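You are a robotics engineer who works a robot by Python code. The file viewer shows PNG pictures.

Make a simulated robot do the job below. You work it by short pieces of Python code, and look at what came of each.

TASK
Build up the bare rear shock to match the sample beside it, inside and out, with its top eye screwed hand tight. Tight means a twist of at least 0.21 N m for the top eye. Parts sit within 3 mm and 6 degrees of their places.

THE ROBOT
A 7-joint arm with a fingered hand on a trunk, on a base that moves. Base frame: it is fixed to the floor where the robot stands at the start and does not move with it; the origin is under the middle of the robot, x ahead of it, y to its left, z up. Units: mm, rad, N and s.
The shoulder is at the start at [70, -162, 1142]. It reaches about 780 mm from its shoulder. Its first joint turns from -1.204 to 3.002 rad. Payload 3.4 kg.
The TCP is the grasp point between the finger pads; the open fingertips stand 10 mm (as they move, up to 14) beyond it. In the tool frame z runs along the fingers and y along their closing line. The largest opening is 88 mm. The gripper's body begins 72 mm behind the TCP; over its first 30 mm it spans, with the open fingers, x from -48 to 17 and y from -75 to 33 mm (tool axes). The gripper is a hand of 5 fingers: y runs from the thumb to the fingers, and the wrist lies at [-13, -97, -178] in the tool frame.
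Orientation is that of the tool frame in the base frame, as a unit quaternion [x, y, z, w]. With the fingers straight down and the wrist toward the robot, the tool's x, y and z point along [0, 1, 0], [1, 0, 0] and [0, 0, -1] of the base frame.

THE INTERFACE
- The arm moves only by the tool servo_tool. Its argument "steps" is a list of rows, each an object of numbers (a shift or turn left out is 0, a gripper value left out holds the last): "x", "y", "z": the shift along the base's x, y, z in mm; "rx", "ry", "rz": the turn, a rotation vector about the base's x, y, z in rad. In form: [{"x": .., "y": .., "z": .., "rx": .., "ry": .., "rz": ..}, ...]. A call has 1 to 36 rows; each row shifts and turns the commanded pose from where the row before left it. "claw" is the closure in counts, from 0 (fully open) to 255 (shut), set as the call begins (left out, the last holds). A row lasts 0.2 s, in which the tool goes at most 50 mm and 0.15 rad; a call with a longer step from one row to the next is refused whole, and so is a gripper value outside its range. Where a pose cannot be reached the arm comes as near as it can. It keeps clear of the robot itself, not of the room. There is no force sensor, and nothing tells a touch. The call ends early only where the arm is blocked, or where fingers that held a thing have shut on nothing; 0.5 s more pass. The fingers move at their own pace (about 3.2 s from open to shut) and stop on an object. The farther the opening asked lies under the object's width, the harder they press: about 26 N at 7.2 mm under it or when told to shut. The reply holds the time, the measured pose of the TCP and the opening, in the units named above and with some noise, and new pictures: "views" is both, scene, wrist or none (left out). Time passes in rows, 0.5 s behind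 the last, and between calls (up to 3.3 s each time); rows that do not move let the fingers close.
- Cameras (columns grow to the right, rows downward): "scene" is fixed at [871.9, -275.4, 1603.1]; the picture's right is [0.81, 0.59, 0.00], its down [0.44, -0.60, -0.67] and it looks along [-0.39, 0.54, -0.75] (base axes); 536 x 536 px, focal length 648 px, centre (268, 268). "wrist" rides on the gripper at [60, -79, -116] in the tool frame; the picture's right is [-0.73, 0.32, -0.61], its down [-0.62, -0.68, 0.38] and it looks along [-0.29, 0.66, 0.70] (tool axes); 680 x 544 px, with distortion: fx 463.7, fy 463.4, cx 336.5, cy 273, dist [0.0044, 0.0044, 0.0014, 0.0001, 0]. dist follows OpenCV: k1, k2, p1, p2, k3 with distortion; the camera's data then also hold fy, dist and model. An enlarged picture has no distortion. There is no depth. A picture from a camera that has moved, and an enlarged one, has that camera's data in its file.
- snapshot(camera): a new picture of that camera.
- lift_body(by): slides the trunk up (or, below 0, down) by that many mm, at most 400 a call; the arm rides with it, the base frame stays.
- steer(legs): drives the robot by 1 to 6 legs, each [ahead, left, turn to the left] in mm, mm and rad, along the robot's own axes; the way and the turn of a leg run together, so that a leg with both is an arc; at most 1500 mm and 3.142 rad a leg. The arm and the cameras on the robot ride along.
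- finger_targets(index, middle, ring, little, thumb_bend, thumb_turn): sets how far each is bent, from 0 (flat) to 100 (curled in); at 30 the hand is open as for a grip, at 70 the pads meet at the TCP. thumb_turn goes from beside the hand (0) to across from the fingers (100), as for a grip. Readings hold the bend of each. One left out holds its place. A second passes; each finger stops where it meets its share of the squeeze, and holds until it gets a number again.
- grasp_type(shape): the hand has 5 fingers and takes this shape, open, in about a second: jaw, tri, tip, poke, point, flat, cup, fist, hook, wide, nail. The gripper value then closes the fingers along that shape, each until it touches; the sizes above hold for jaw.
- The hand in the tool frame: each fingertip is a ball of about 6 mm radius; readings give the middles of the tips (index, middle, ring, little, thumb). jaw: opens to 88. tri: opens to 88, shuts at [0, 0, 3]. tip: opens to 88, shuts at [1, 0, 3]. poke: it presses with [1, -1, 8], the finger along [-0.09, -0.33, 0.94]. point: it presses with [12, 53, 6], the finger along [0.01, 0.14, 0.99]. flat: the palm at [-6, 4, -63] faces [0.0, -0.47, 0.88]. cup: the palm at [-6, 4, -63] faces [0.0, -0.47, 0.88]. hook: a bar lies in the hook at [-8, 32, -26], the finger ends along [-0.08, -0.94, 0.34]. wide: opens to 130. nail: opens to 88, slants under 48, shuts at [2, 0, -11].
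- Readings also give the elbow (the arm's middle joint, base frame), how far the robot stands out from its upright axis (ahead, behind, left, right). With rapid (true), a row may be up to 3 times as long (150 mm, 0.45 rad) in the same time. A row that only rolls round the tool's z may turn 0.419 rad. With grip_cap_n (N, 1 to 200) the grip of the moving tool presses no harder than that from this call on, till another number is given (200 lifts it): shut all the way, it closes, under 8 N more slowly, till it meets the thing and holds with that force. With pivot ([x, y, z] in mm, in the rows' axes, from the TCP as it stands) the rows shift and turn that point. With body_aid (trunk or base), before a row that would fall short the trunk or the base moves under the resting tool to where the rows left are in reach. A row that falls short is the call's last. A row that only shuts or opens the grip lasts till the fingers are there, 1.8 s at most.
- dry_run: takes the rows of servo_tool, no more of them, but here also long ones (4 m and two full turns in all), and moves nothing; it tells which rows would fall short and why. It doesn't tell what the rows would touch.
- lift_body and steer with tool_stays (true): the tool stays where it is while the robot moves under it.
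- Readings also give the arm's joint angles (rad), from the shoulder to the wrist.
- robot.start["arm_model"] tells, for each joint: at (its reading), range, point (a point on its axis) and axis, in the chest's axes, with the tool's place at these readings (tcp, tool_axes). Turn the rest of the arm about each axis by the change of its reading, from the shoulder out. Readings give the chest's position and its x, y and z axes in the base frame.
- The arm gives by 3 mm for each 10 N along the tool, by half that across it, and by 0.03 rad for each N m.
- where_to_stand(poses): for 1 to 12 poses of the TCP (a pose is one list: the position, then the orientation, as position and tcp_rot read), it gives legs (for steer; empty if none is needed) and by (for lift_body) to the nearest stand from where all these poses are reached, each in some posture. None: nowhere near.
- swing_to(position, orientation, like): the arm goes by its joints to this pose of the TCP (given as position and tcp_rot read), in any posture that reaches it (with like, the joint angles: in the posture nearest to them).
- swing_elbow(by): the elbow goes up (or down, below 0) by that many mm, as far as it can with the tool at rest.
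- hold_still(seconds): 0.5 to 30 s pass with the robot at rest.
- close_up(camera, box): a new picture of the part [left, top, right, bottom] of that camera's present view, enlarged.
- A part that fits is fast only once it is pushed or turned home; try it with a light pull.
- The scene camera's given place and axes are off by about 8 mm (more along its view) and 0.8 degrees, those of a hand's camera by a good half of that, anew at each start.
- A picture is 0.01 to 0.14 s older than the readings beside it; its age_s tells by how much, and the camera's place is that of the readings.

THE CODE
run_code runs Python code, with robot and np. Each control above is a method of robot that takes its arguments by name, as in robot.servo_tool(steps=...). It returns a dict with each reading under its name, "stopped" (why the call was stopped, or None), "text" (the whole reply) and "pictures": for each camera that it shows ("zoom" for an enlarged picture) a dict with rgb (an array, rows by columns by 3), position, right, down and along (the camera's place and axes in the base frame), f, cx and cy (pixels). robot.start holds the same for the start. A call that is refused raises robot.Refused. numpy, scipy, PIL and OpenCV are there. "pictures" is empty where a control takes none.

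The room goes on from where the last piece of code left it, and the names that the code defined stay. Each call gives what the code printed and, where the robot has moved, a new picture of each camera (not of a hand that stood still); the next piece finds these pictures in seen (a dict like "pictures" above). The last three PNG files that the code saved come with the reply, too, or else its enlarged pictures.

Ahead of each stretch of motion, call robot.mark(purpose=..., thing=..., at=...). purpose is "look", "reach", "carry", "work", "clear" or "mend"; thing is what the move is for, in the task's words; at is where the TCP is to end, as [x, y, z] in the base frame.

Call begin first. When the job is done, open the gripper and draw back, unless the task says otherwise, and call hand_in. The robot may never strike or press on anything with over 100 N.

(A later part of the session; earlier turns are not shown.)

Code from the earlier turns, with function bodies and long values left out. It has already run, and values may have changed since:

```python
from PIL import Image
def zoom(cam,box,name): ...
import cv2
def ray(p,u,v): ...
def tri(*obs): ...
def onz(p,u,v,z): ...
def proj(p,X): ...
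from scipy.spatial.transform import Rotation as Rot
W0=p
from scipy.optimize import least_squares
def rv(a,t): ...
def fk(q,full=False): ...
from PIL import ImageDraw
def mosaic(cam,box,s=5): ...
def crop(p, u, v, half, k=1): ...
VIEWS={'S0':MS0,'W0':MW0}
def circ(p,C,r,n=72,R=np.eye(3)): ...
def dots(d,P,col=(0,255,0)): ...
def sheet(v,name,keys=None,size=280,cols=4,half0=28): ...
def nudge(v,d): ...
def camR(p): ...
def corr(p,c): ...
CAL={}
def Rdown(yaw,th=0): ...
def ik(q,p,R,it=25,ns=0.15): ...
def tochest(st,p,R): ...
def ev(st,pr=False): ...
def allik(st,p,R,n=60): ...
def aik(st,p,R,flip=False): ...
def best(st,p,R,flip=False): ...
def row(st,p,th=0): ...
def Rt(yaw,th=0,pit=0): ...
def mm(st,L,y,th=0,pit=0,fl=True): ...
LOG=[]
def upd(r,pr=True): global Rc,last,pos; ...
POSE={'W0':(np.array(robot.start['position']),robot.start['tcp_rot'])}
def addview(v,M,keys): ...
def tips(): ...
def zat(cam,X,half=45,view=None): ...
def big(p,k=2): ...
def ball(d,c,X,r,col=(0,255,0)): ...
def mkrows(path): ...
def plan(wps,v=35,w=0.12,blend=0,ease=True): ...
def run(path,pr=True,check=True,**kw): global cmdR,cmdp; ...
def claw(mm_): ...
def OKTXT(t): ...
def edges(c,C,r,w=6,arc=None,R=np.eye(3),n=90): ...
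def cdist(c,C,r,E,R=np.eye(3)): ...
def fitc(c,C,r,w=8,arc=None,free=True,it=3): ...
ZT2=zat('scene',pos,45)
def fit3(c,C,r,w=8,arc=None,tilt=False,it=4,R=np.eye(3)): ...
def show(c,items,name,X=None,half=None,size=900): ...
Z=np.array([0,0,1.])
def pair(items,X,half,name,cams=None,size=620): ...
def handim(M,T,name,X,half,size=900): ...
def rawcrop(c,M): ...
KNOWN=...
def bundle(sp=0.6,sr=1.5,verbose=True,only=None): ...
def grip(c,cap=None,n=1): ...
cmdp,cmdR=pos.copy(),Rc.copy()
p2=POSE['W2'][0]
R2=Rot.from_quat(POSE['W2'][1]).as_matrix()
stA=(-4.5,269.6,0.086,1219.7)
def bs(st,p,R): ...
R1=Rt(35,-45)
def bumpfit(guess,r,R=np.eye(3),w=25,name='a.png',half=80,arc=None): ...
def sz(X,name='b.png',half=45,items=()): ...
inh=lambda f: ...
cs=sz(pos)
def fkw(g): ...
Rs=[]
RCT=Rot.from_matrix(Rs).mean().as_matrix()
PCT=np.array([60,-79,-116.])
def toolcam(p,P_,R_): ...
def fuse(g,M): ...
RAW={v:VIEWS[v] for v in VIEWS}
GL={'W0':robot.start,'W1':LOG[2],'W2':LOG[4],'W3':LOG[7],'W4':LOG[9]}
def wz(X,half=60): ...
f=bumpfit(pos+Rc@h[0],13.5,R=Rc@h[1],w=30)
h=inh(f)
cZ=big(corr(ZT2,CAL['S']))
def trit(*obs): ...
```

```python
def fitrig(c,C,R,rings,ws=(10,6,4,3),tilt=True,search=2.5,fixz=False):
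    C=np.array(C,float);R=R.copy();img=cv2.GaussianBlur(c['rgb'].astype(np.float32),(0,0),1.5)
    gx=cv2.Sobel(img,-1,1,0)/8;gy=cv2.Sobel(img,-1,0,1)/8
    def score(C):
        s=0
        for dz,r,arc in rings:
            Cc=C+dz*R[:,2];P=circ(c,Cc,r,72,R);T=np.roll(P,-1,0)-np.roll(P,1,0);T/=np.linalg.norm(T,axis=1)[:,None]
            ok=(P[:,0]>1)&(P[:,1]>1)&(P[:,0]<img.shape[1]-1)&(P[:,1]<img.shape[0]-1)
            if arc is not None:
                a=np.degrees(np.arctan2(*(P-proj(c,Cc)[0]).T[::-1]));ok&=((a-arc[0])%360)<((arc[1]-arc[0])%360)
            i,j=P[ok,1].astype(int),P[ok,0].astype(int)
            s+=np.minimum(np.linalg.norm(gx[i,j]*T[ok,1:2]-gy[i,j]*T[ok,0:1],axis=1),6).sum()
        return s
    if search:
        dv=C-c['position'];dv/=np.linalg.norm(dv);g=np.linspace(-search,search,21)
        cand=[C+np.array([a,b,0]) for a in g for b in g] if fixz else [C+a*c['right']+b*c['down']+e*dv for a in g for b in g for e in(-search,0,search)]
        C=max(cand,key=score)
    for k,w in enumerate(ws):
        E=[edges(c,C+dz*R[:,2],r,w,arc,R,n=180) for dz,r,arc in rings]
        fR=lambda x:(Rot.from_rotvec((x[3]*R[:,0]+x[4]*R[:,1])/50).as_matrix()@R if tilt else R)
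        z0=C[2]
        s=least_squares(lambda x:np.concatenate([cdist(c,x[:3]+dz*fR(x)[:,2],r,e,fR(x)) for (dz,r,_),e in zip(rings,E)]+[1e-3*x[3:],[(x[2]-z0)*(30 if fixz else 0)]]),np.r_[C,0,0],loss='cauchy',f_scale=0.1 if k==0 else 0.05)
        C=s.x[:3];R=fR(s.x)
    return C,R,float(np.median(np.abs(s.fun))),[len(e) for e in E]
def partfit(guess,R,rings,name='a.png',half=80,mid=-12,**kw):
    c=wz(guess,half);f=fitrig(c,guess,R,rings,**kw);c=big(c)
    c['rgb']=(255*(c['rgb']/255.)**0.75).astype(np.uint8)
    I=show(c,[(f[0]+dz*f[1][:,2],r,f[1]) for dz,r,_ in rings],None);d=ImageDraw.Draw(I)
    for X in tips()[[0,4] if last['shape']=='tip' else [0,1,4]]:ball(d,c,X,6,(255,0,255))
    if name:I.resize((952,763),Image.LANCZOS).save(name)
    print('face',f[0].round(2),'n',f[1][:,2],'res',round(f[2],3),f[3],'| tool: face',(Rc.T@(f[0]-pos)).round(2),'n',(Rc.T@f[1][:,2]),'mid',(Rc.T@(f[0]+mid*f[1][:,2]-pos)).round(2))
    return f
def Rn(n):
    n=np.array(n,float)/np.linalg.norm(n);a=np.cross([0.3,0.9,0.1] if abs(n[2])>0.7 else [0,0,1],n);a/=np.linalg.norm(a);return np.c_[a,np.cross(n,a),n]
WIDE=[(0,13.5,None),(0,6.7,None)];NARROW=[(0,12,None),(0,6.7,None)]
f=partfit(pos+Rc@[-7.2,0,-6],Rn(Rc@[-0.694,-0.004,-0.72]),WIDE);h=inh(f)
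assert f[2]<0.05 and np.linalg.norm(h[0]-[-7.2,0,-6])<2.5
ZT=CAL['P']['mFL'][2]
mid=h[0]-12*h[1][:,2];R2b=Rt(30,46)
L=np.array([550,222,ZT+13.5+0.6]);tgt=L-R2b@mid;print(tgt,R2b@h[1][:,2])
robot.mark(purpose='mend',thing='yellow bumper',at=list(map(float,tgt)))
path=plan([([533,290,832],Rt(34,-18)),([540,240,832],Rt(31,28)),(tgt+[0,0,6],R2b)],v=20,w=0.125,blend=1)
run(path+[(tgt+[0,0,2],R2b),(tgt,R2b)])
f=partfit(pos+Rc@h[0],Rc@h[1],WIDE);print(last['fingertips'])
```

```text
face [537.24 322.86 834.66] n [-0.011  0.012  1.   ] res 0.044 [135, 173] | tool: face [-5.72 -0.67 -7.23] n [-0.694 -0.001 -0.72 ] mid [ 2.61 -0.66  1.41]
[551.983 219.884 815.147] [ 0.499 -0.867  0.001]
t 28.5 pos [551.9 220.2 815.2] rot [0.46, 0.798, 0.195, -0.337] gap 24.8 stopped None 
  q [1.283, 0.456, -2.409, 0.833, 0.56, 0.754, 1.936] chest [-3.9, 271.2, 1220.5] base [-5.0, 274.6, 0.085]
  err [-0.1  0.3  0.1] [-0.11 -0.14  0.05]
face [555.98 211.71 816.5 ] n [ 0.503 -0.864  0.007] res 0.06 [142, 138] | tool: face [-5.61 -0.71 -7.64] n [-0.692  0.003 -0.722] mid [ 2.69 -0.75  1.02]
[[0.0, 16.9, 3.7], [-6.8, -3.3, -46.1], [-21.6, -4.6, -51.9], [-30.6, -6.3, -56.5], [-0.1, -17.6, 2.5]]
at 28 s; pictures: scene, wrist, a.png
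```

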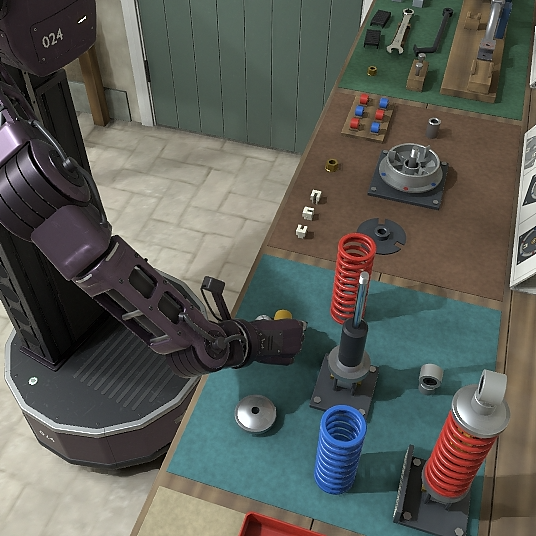

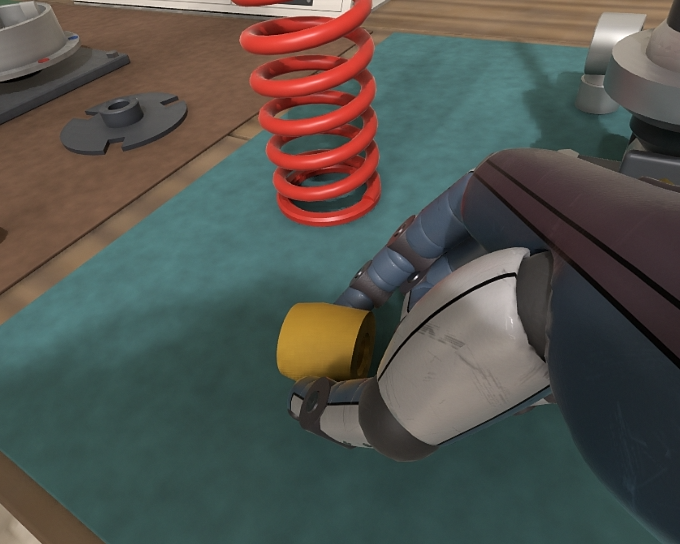

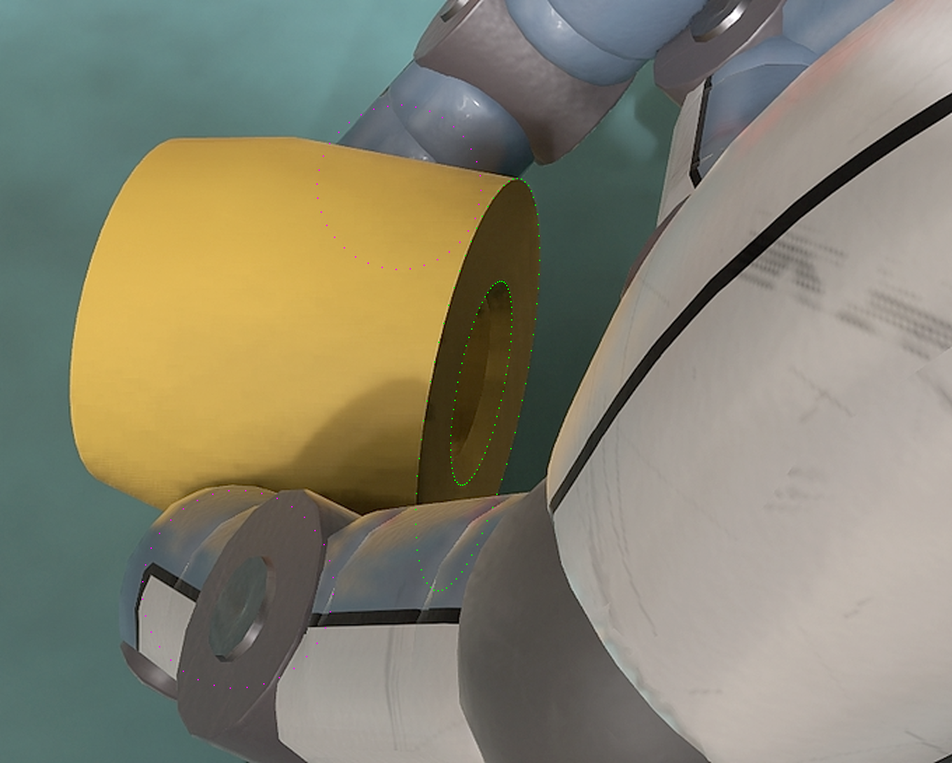

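```python
for c,C in((CAL['cams']['W2'],CAL['P']['bump']),(CAL['cams']['W3'],CAL['P']['bump2']),(CAL['cams']['W4'],CAL['P']['bump2'])):
    print([round(fitc(c,C,r_,w=4)[1],3) for r_ in(6.7,12 if C is CAL['P']['bump'] else 13.5)])
Lf=f[0].copy();Lf[2]=ZT+13.5;nL=f[1][:,2].copy();nL[2]=0;nL/=np.linalg.norm(nL)
PC=Lf-10.5*nL;GP=np.array([0,0,3.0])
grip(claw(34))
path=[]
n=16
for i in range(1,n+1):
    s=np.interp(i,[0,1,2,n-2,n-1,n],[0,0.35,1.05,n-2.95,n-2.25,n-1.9])/(n-1.9)
    R=Rt(30,46-91*s);off=(1-min(1,3*s))*(cmdp-(PC-R2b@GP))
    path.append((PC-R@GP+off+Z*(5*np.sin(np.pi*s)**0.5 if s<1-1e-9 else 0),R))
robot.mark(purpose='mend',thing='yellow bumper',at=list(map(float,path[-1][0])))
run(path);print(last['fingertips'])
cs=sz(pos)
f=partfit(Lf-24*nL,Rn(-nL),NARROW)
```

```text
[np.float64(6.776), np.float64(11.999)]
[np.float64(6.768), np.float64(13.507)]
[np.float64(6.756), np.float64(13.49)]
t 29.8 pos [552.3 220.2 815.5] rot [0.46, 0.798, 0.195, -0.337] gap 33.5 stopped None 
  q [1.283, 0.454, -2.409, 0.831, 0.562, 0.754, 1.936] chest [-3.8, 271.3, 1220.4] base [-5.0, 274.6, 0.085]
  tips [[-0.9, 22.9, 2.5], [-7.5, -4.1, -39.8], [-20.4, -6.3, -47.5], [-30.8, -7.2, -52.5], [0.4, -23.1, 2.3]] [54.0, 93.0, 96.0, 97.0, 54.0, 100.0]
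t 33.4 pos [549.2 224.  817.5] rot [0.461, 0.8, -0.193, 0.332] gap 33.9 stopped None 
  q [1.356, 0.23, -2.285, 1.527, 0.34, -1.314, 1.281] chest [-4.2, 270.2, 1220.1] base [-5.0, 274.6, 0.085]
  err [-0.4  1.4 -0.1] [-0.22  0.05  0.03]
[[-0.9, 22.9, 2.5], [-6.0, -3.4, -39.6], [-20.4, -6.3, -47.5], [-30.7, -6.9, -52.7], [0.4, -23.1, 2.3]]
face [545.57 233.71 815.13] n [-0.498  0.867 -0.002] res 0.036 [178, 156] | tool: face [ 8.89  1.72 -5.58] n [ 0.707  0.003 -0.708] mid [0.41 1.69 2.91]
at 33 s; pictures: scene, wrist, b.png, a.png
```

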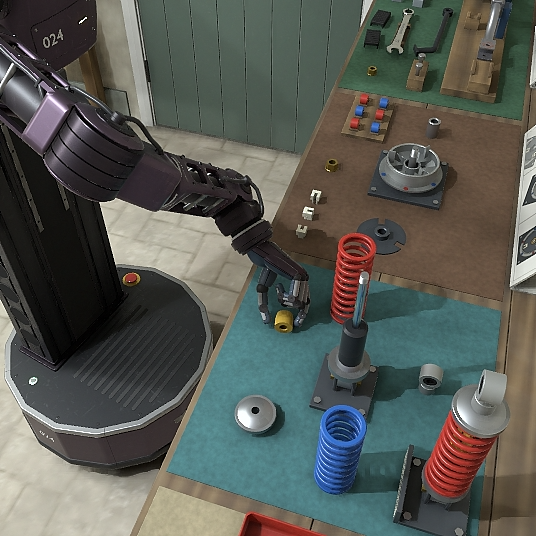

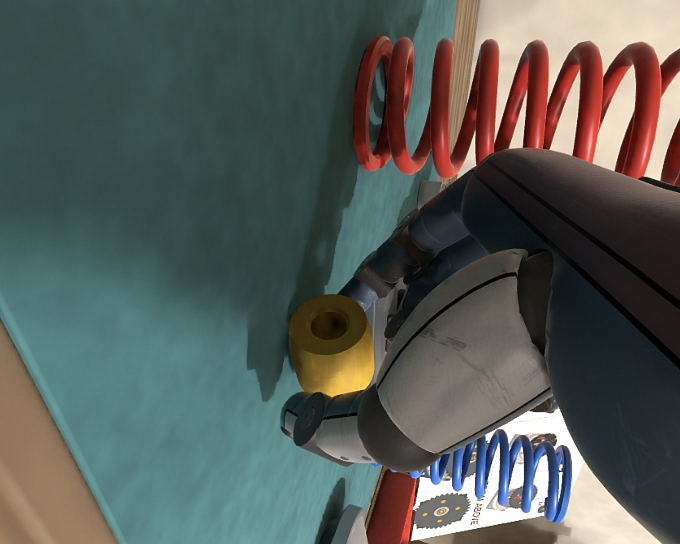

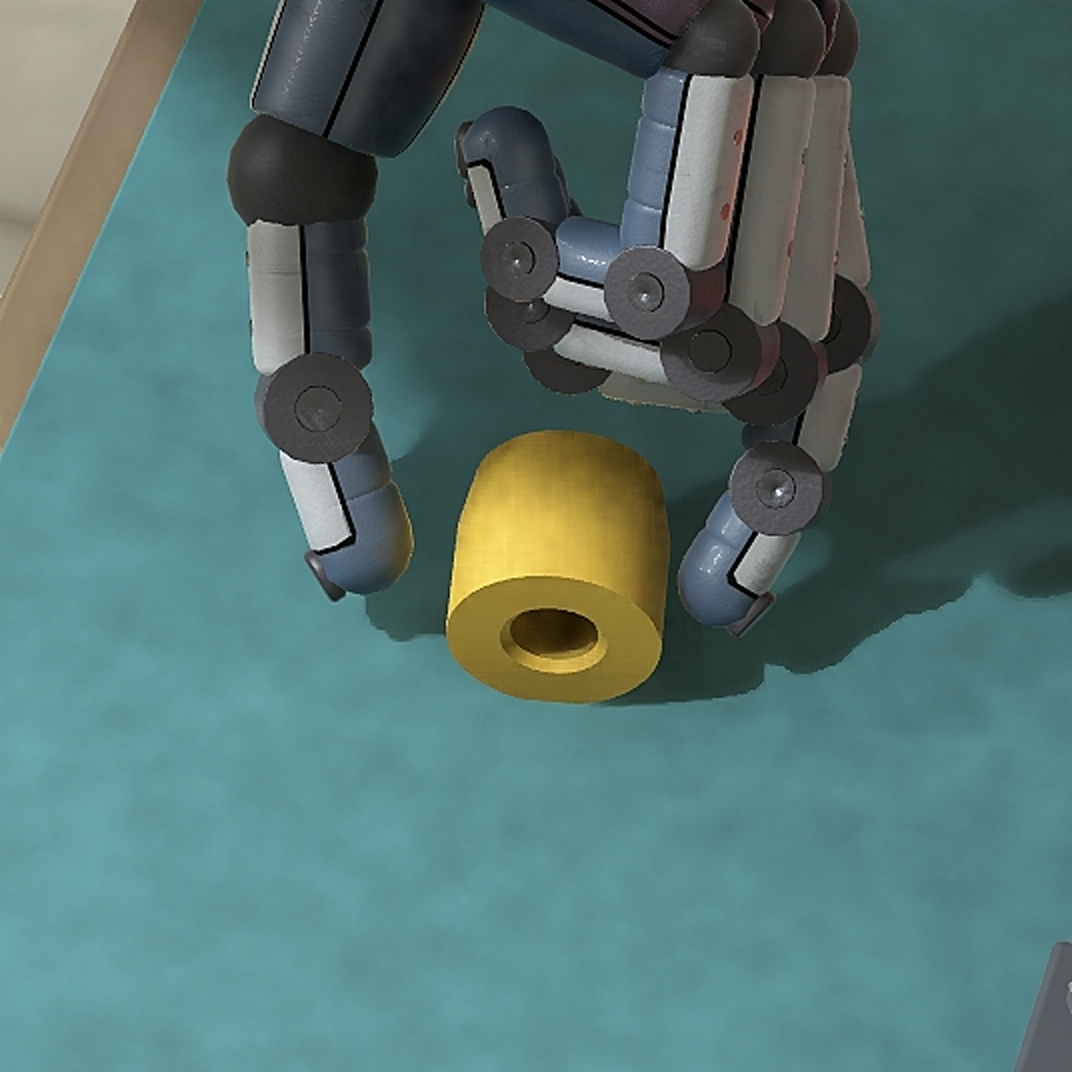

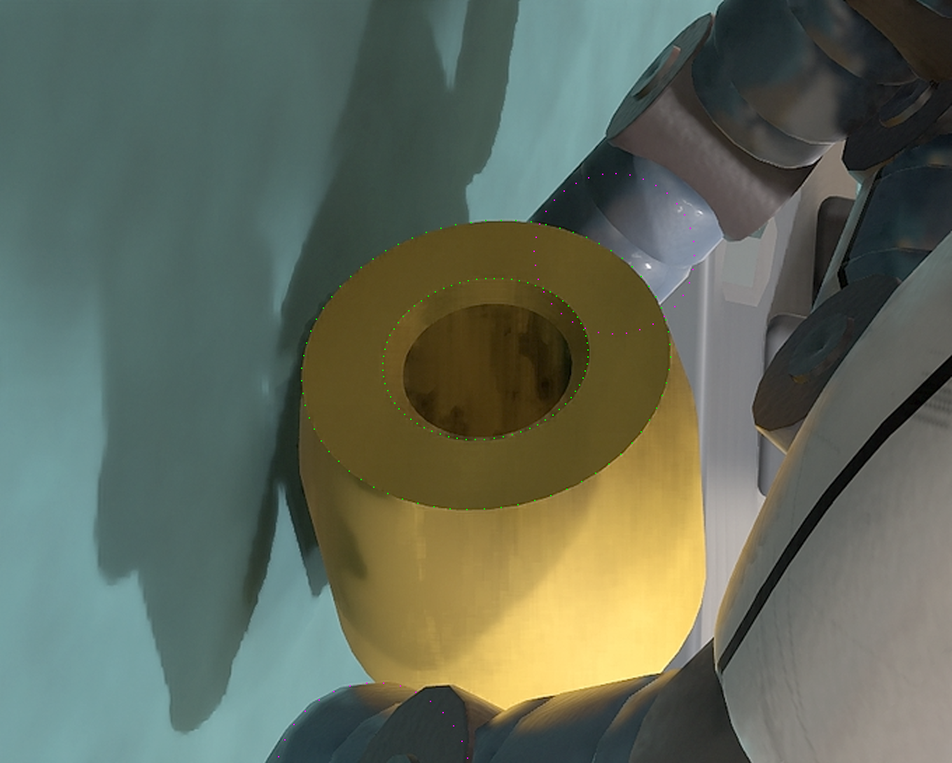

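```python
WIDE=[(0,13.5,None),(0,6.76,None)];NARROW=[(0,12,None),(0,6.76,None)]
run([(cmdp+cmdR@[-0.7,1.8,1.0],cmdR)])
grip(claw(18),4,2)
f=partfit(f[0],f[1],NARROW,name=None);h=inh(f)
assert abs((h[0]-[0,0,3])@[0.707,0,0.707])<2
run(plan([(cmdp+[0,0,8],cmdR)],v=8,ease=False));print(last['fingertips'])
f=partfit(pos+Rc@h[0],Rc@h[1],NARROW);h=inh(f);cs=sz(pos)
rod=CAL['P']['rod']
for y in(-40,-25,-10,5):print(y,bs(stA,[683,186,1075],Rt(y,45)),bs(stA,[683,186,965],Rt(y,45)))
```

```text
t 34.1 pos [552.4 223.2 816.8] rot [0.461, 0.8, -0.193, 0.332] gap 33.9 stopped None 
  q [1.356, 0.232, -2.283, 1.517, 0.34, -1.304, 1.279] chest [-4.2, 269.9, 1220.1] base [-5.0, 274.6, 0.085]
  err [ 0.6  0.7 -0.6] [-0.22  0.05  0.03]
t 35.6 pos [552.6 223.1 817.2] rot [0.461, 0.8, -0.193, 0.332] gap 23.3 stopped None 
  q [1.356, 0.232, -2.283, 1.517, 0.34, -1.304, 1.278] chest [-4.3, 269.9, 1220.1] base [-5.0, 274.6, 0.085]
  tips [[0.3, 16.1, 3.3], [-6.9, -2.5, -45.4], [-20.3, -5.6, -51.1], [-29.3, -5.8, -55.6], [-0.2, -18.8, 2.7]] [60.0, 97.0, 98.0, 99.0, 59.0, 100.0]
face [544.74 233.54 815.01] n [-0.515  0.857 -0.002] res 0.02 [175, 147] | tool: face [10.7  -1.57 -7.65] n [ 0.707 -0.017 -0.707] mid [ 2.22 -1.37  0.84]
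t 36.3 pos [550.6 222.8 824.4] rot [0.462, 0.8, -0.192, 0.331] gap 23.2 stopped None 
  q [1.374, 0.243, -2.276, 1.546, 0.347, -1.318, 1.272] chest [-4.3, 269.8, 1220.1] base [-5.0, 274.6, 0.085]
  err [-1.2  0.3 -1. ] [-0.04  0.07 -0.05]
[[0.3, 16.1, 3.3], [-6.9, -1.8, -45.7], [-21.5, -5.9, -52.3], [-31.2, -4.6, -56.2], [-0.2, -18.8, 2.7]]
face [542.89 233.45 821.9 ] n [-0.506  0.863 -0.013] res 0.022 [177, 156] | tool: face [11.02 -1.36 -7.48] n [ 0.716 -0.007 -0.698] mid [ 2.42 -1.27  0.89]
-40  0.58 [1.6, 0.7, -0.8, 2.4, 108.0]  0.58 [1.5, 0.4, -0.8, 2.4, 96.0]
-25  0.76 [1.5, 0.9, -0.7, 1.9, 96.0]  0.90 [1.4, 0.6, -0.5, 2.0, 96.0]
-10  0.88 [1.3, 1.5, -0.5, 1.1, 92.0]  0.88 [1.2, 1.3, -0.5, 0.9, 76.0]
5  0.72 [1.0, 2.1, -0.7, 0.3, 88.0]  0.56 [0.9, 1.6, -0.8, 0.2, 56.0]
at 36 s; pictures: scene, wrist, a.png, b.png
```

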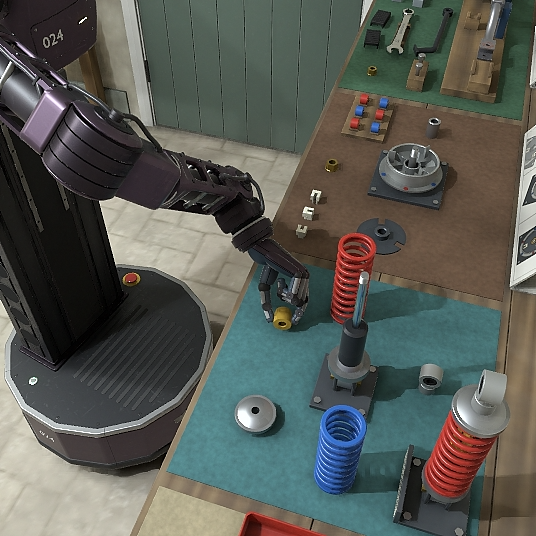

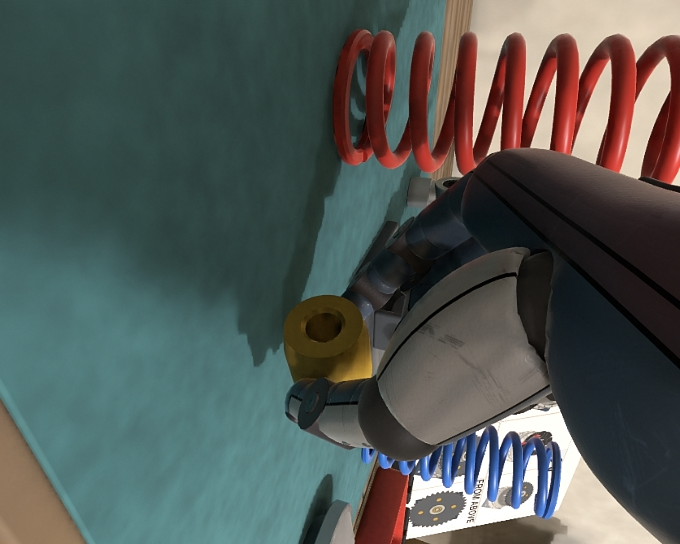

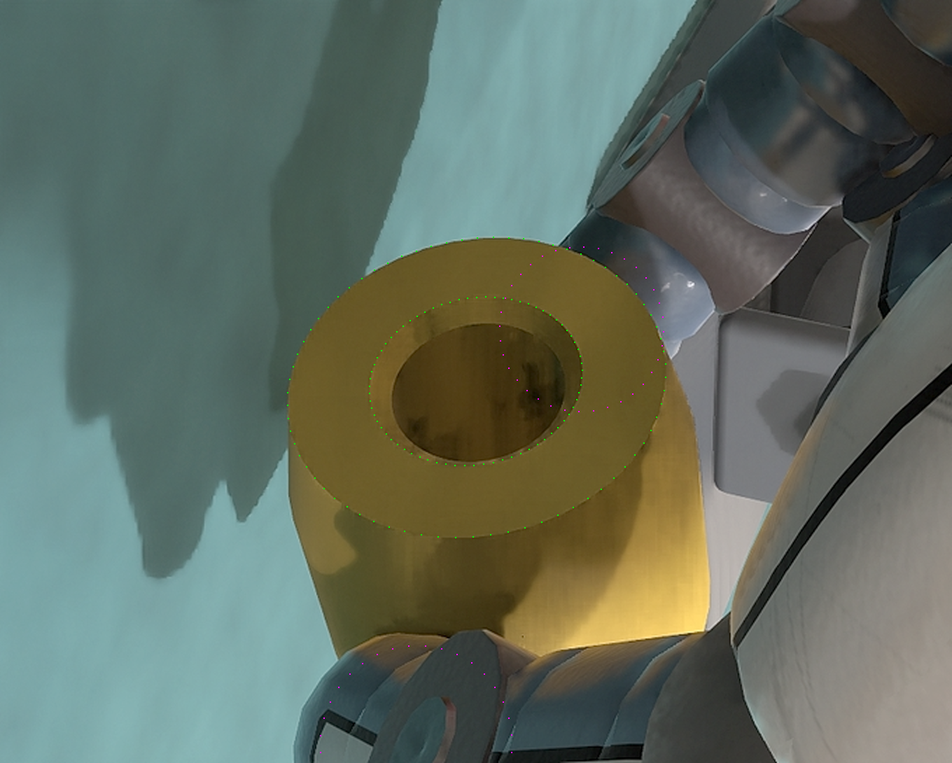

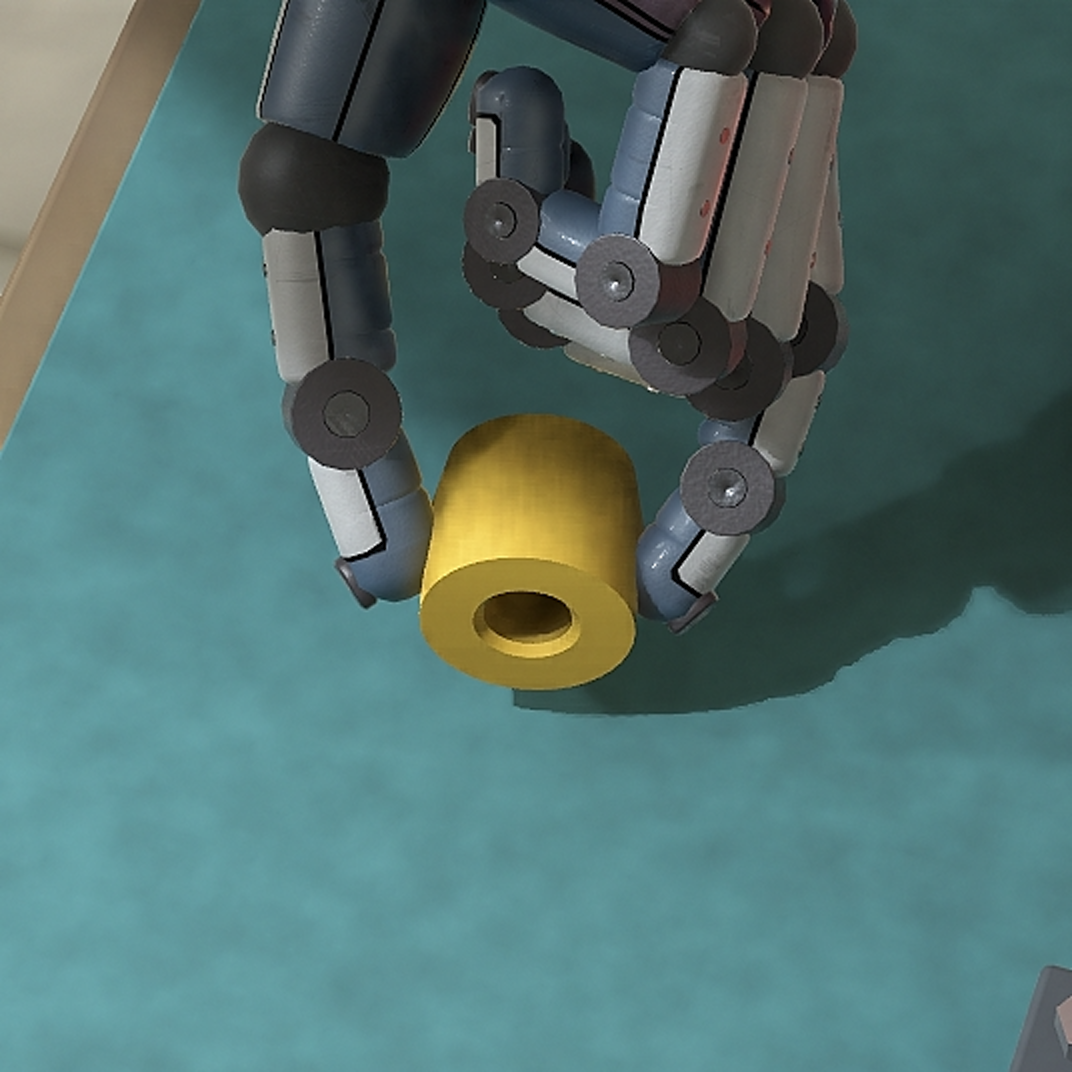

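```python
def upright(R,n_tool):
    n=R@n_tool;ax=np.cross(n,Z);return Rot.from_rotvec(ax/np.linalg.norm(ax)*np.arccos(n@Z)).as_matrix()@R
RP=upright(Rt(-25,45),h[1][:,2])
tgt=rod+Z*(24+9)-RP@h[0];print(tgt)
robot.mark(purpose='carry',thing='yellow bumper',at=list(map(float,tgt-Z*105.5)))
path=plan([([548,218,900],Rt(10,-12)),([565,205,1020],Rt(-15,28)),([625,192,1075],RP),(tgt,RP)],v=28,w=0.125,blend=2)
print(len(path));run(path);print(last['fingertips'])
f=partfit(pos+Rc@h[0],Rc@h[1],NARROW);h=inh(f);cs=sz(rod)
```

```text
[ 682.823  183.185 1068.202]
19
t 40.6 pos [ 682.6  183.9 1066.5] rot [0.778, 0.495, 0.324, -0.211] gap 25.0 stopped None 
  q [1.525, 0.785, -1.623, 1.482, 0.909, -0.667, 1.84] chest [-3.5, 269.3, 1219.2] base [-5.0, 274.6, 0.085]
  err [-0.2  0.7 -1.7] [-0.23  0.11  0.11]
[[0.3, 16.1, 3.3], [-6.9, -1.8, -45.7], [-21.5, -5.9, -52.3], [-31.2, -4.6, -56.2], [0.3, -18.4, 2.3]]
face [ 682.71  185.99 1079.8 ] n [ 0.006 -0.012  1.   ] res 0.003 [180, 167] | tool: face [10.84 -0.88 -7.94] n [ 0.707  0.003 -0.707] mid [ 2.35 -0.91  0.55]
at 41 s; pictures: scene, wrist, a.png, b.png
```

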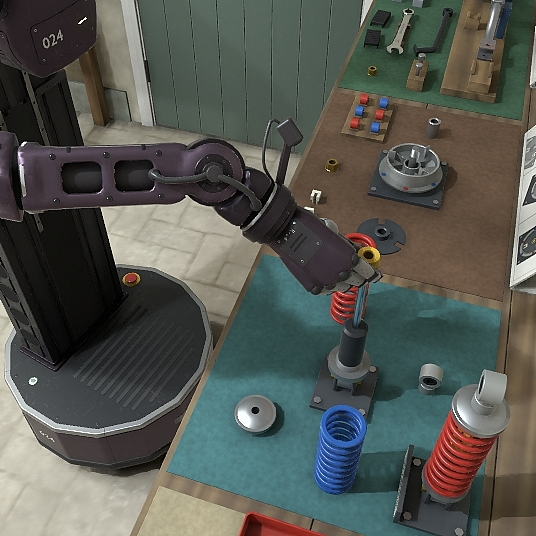

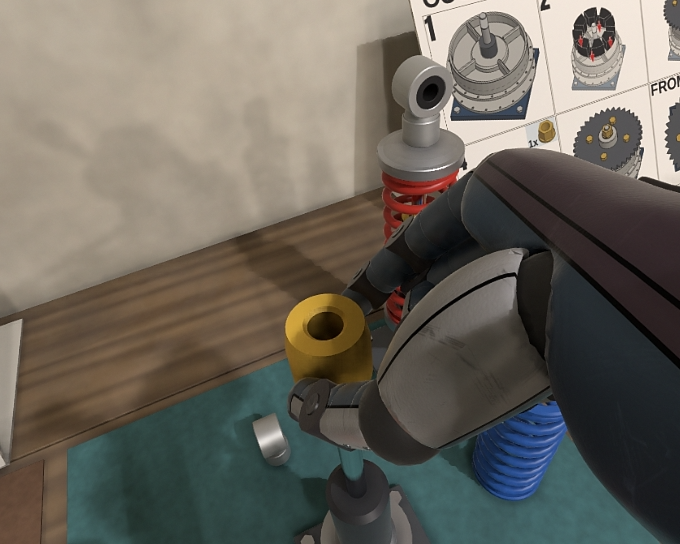

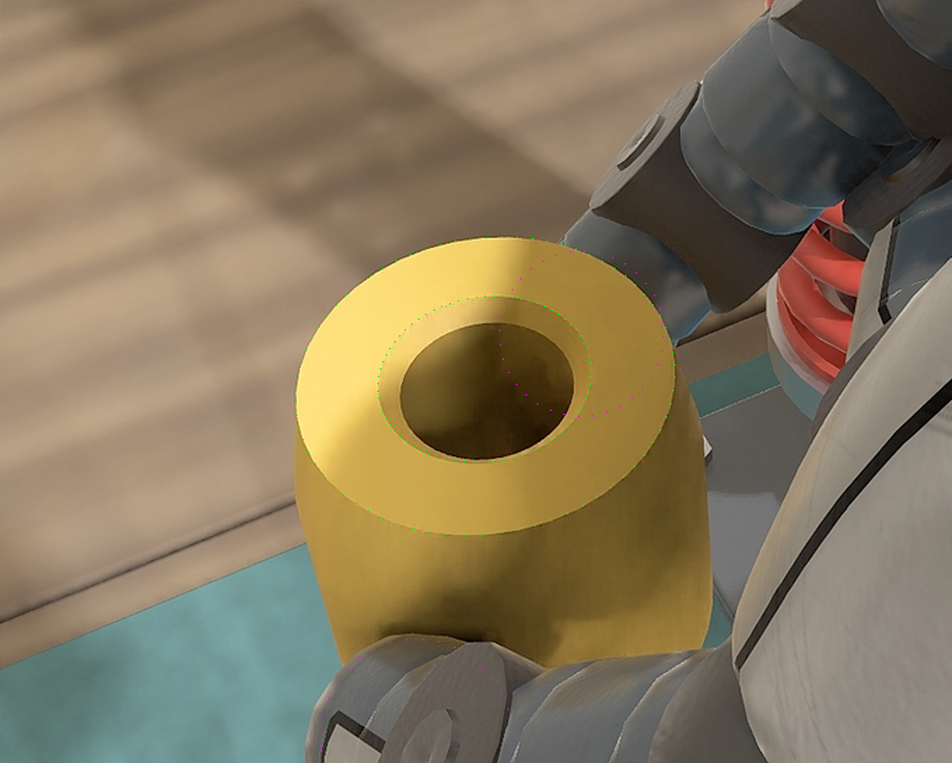

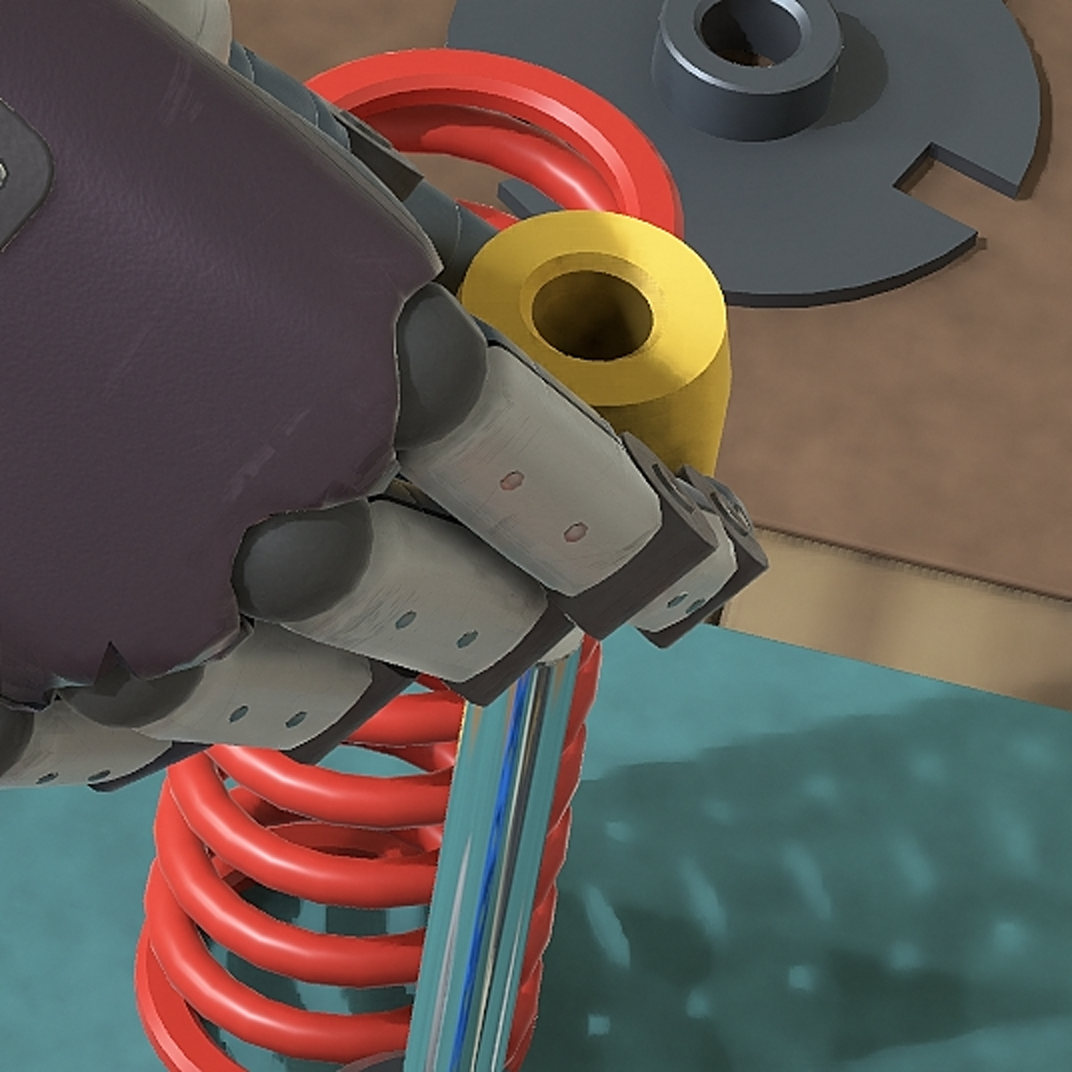

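```python
cs1=corr(zat('scene',rod,45),CAL['S'])
fs=fitrig(cs1,f[0],np.eye(3),NARROW,fixz=True);print('scene',fs[0],fs[1][:,2],fs[2:])
MW5=mosaic('wrist',[0,0,680,544],4);G5=LOG[-1];pf,Rf=fuse(G5,MW5);print('fused',pf,pf+Rf@h[0],Rf@h[1][:,2])
c5=corr(toolcam(MW5,pf,Rf),CAL['W'])
print('tri',tri((cs1,*proj(cs1,fs[0])[0]),(c5,*proj(c5,pf+Rf@h[0])[0])))
for c in(CAL['cams']['S0'],CAL['cams']['W0'],c5):
    print(fitc(c,rod-96.3*Z,13,w=5),fitc(c,rod-99.3*Z,16,w=5,arc=(20,170)))
show(c5,[(rod-96.3*Z,13),(rod-99.3*Z,16),(rod-96.3*Z,5),(rod-60*Z,5)],'a.png',rod-90*Z,35,700)
show(c5,[],'b.png',[857,115,1050],55,800)
```

```text
scene [ 682.791  186.968 1079.803] [ 0.006 -0.01   1.   ] (0.05315696110766943, [175, 175])
fused [ 682.844  183.31  1066.141] [ 682.951  185.397 1079.444] [ 0.005 -0.012  1.   ]
tri (array([ 682.8,  185.8, 1080.3]), [0.6, 0.6])
(array([683.701, 185.046, 952.022]), np.float64(13.473499435636157), 0.10531442685953074, 56) (array([683.178, 184.743, 949.022]), np.float64(15.982712022310906), 0.010807725337819818, 36)
(array([680.768, 185.833, 952.022]), np.float64(12.911373627069336), 0.023775731829823954, 74) (array([680.826, 185.861, 949.022]), np.float64(15.97616277078003), 0.009906066468985841, 38)
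(array([682.158, 185.001, 952.022]), np.float64(12.851171201897072), 0.02771133466549447, 57) (array([682.171, 184.999, 949.022]), np.float64(15.831425574473142), 0.020587810981600896, 37)
at 41 s; pictures: a.png, b.png
```

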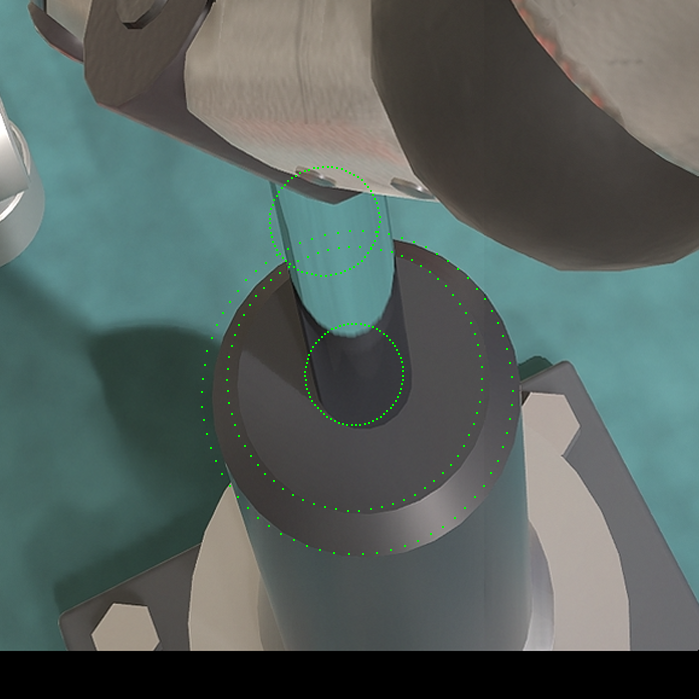

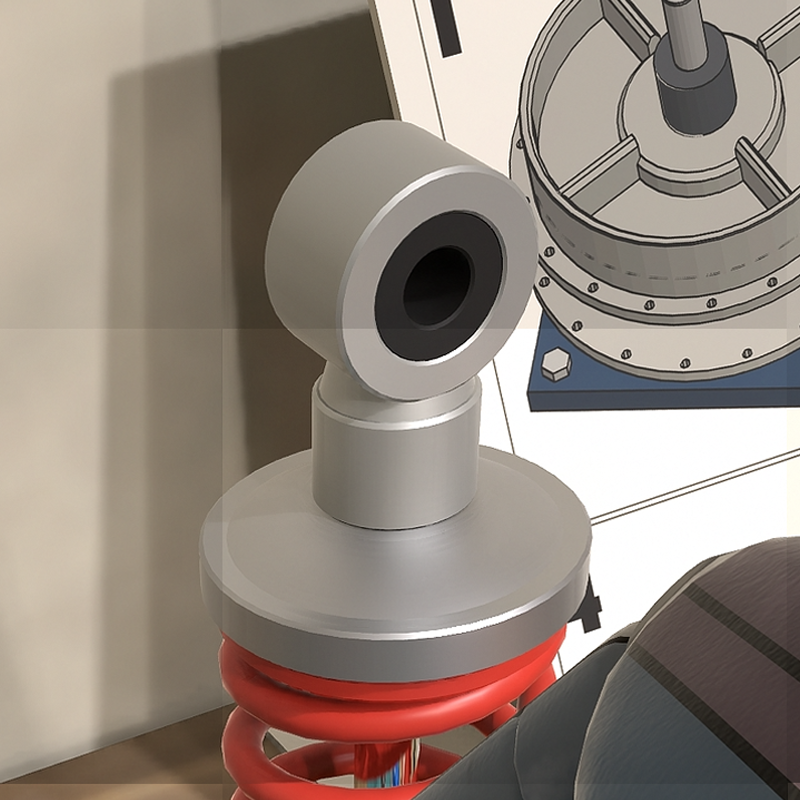

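```python
dR=Rot.from_rotvec(np.cross(f[1][:,2],Z)).as_matrix()
bot=cmdp+cmdR@(h[0]-24*h[1][:,2]);RP=dR@cmdR
p1=bot+[-0.15,-0.55,0]-RP@(h[0]-24*h[1][:,2])
run([(p1-Z*d_,RP) for d_ in(2,5,8,11,15,20,26,33)]);print(last['fingertips'])
f=partfit(pos+Rc@h[0],Rc@h[1],NARROW)
```

```text
t 42.9 pos [ 682.1  182.9 1034.4] rot [0.778, 0.496, 0.325, -0.206] gap 25.0 stopped None 
  q [1.449, 0.778, -1.611, 1.47, 0.812, -0.63, 1.887] chest [-3.3, 269.2, 1218.9] base [-5.0, 274.6, 0.085]
  err [-0.5  0.1 -0.8] [ 0.04  0.05 -0.01]
[[0.3, 17.5, 3.1], [-6.9, -1.8, -45.7], [-21.5, -5.9, -52.3], [-31.2, -4.6, -56.2], [0.3, -18.4, 2.3]]
face [ 682.3   185.14 1047.67] n [ 0.001 -0.002  1.   ] res 0.0 [179, 173] | tool: face [10.92 -0.74 -7.83] n [ 0.71   0.004 -0.705] mid [ 2.4  -0.78  0.62]
at 43 s; pictures: scene, wrist, a.png
```

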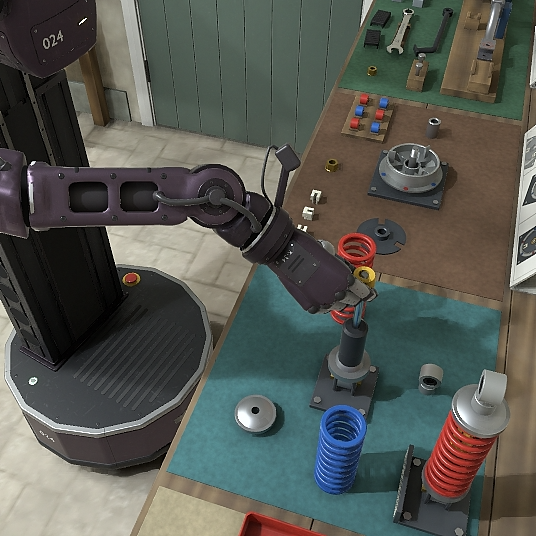

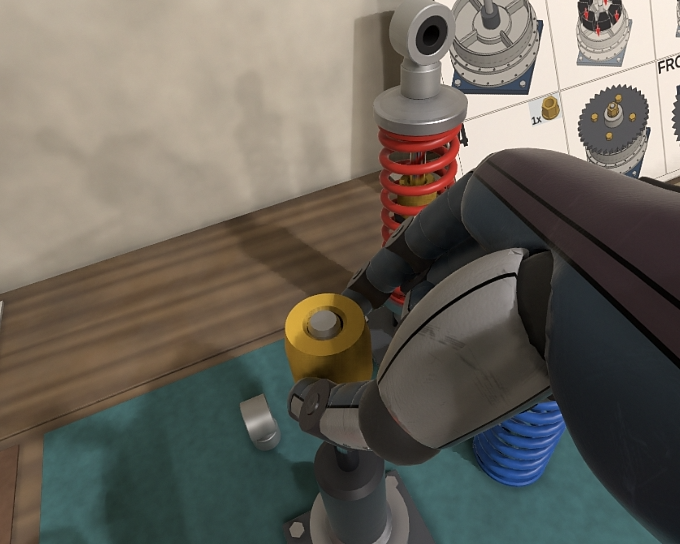

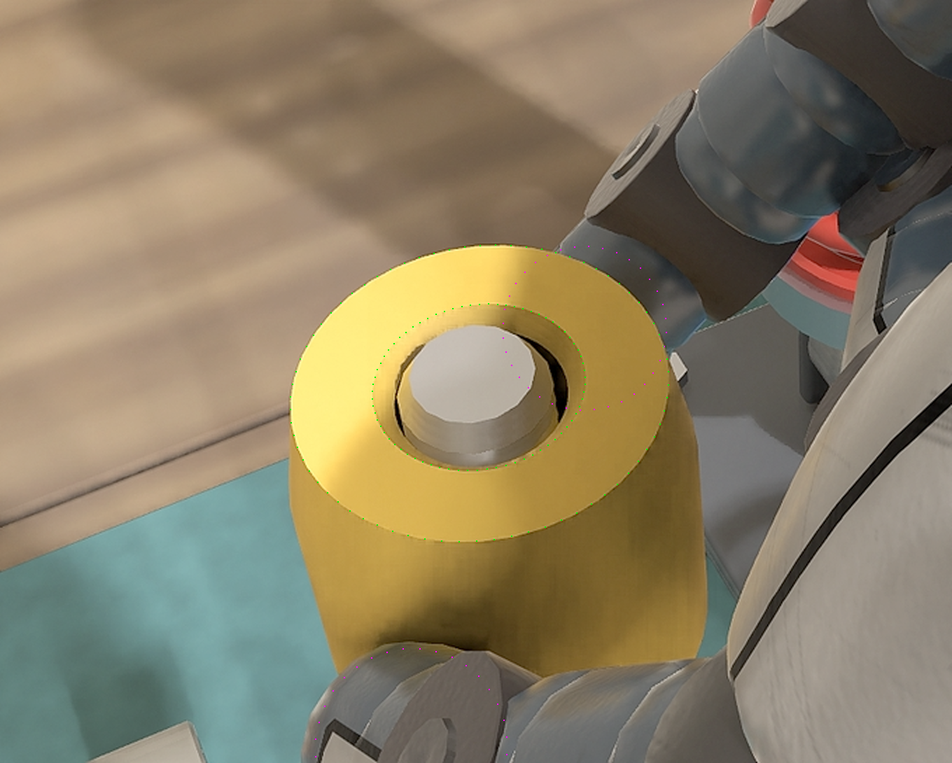

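```python
AXP=cmdp+cmdR@(Rc.T@(f[0]-pos));print('axis in commanded frame',AXP)
run(plan([(cmdp-72.5*Z+[0,0.2,0],RP)],v=13));print(last['fingertips'])
f=partfit(pos+Rc@h[0],Rc@h[1],NARROW,name=None)
robot.mark(purpose='clear',thing='yellow bumper',at=[660,140,1005])
grip(claw(42))
f=partfit(f[0],f[1],NARROW);cs=sz(f[0])
```

```text
axis in commanded frame [ 682.804  185.016 1048.496]
t 44.8 pos [682.8 181.9 962.8] rot [0.778, 0.496, 0.325, -0.206] gap 25.0 stopped None 
  q [1.292, 0.731, -1.6, 1.367, 0.637, -0.517, 1.979] chest [-3.2, 269.3, 1219.4] base [-5.0, 274.6, 0.085]
  err [ 0.2 -1.1  0.1] [ 0.04  0.05 -0.01]
[[0.3, 17.5, 3.1], [-6.9, -1.8, -45.7], [-21.5, -5.9, -52.3], [-31.2, -4.6, -56.2], [0.9, -18.1, 2.4]]
face [683.09 184.34 976.24] n [0.009 0.003 1.   ] res 0.021 [159, 153] | tool: face [11.19 -0.75 -7.8 ] n [ 0.715  0.009 -0.699] mid [ 2.61 -0.86  0.59]
t 46.1 pos [682.8 181.8 963. ] rot [0.778, 0.496, 0.325, -0.206] gap 41.6 stopped None 
  q [1.292, 0.731, -1.6, 1.367, 0.637, -0.518, 1.979] chest [-3.3, 269.3, 1219.4] base [-5.0, 274.6, 0.085]
  tips [[-0.4, 27.5, 2.7], [-7.0, -3.3, -39.7], [-21.5, -6.1, -47.9], [-31.0, -7.0, -52.5], [1.3, -27.1, 3.3]] [50.0, 93.0, 95.0, 97.0, 52.0, 100.0]
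face [682.69 184.28 974.25] n [ 0.002 -0.001  1.   ] res 0.021 [158, 148] | tool: face [ 9.54 -1.13 -6.35] n [ 0.71   0.004 -0.704] mid [ 1.02 -1.18  2.1 ]
at 46 s; pictures: scene, wrist, a.png, b.png
```

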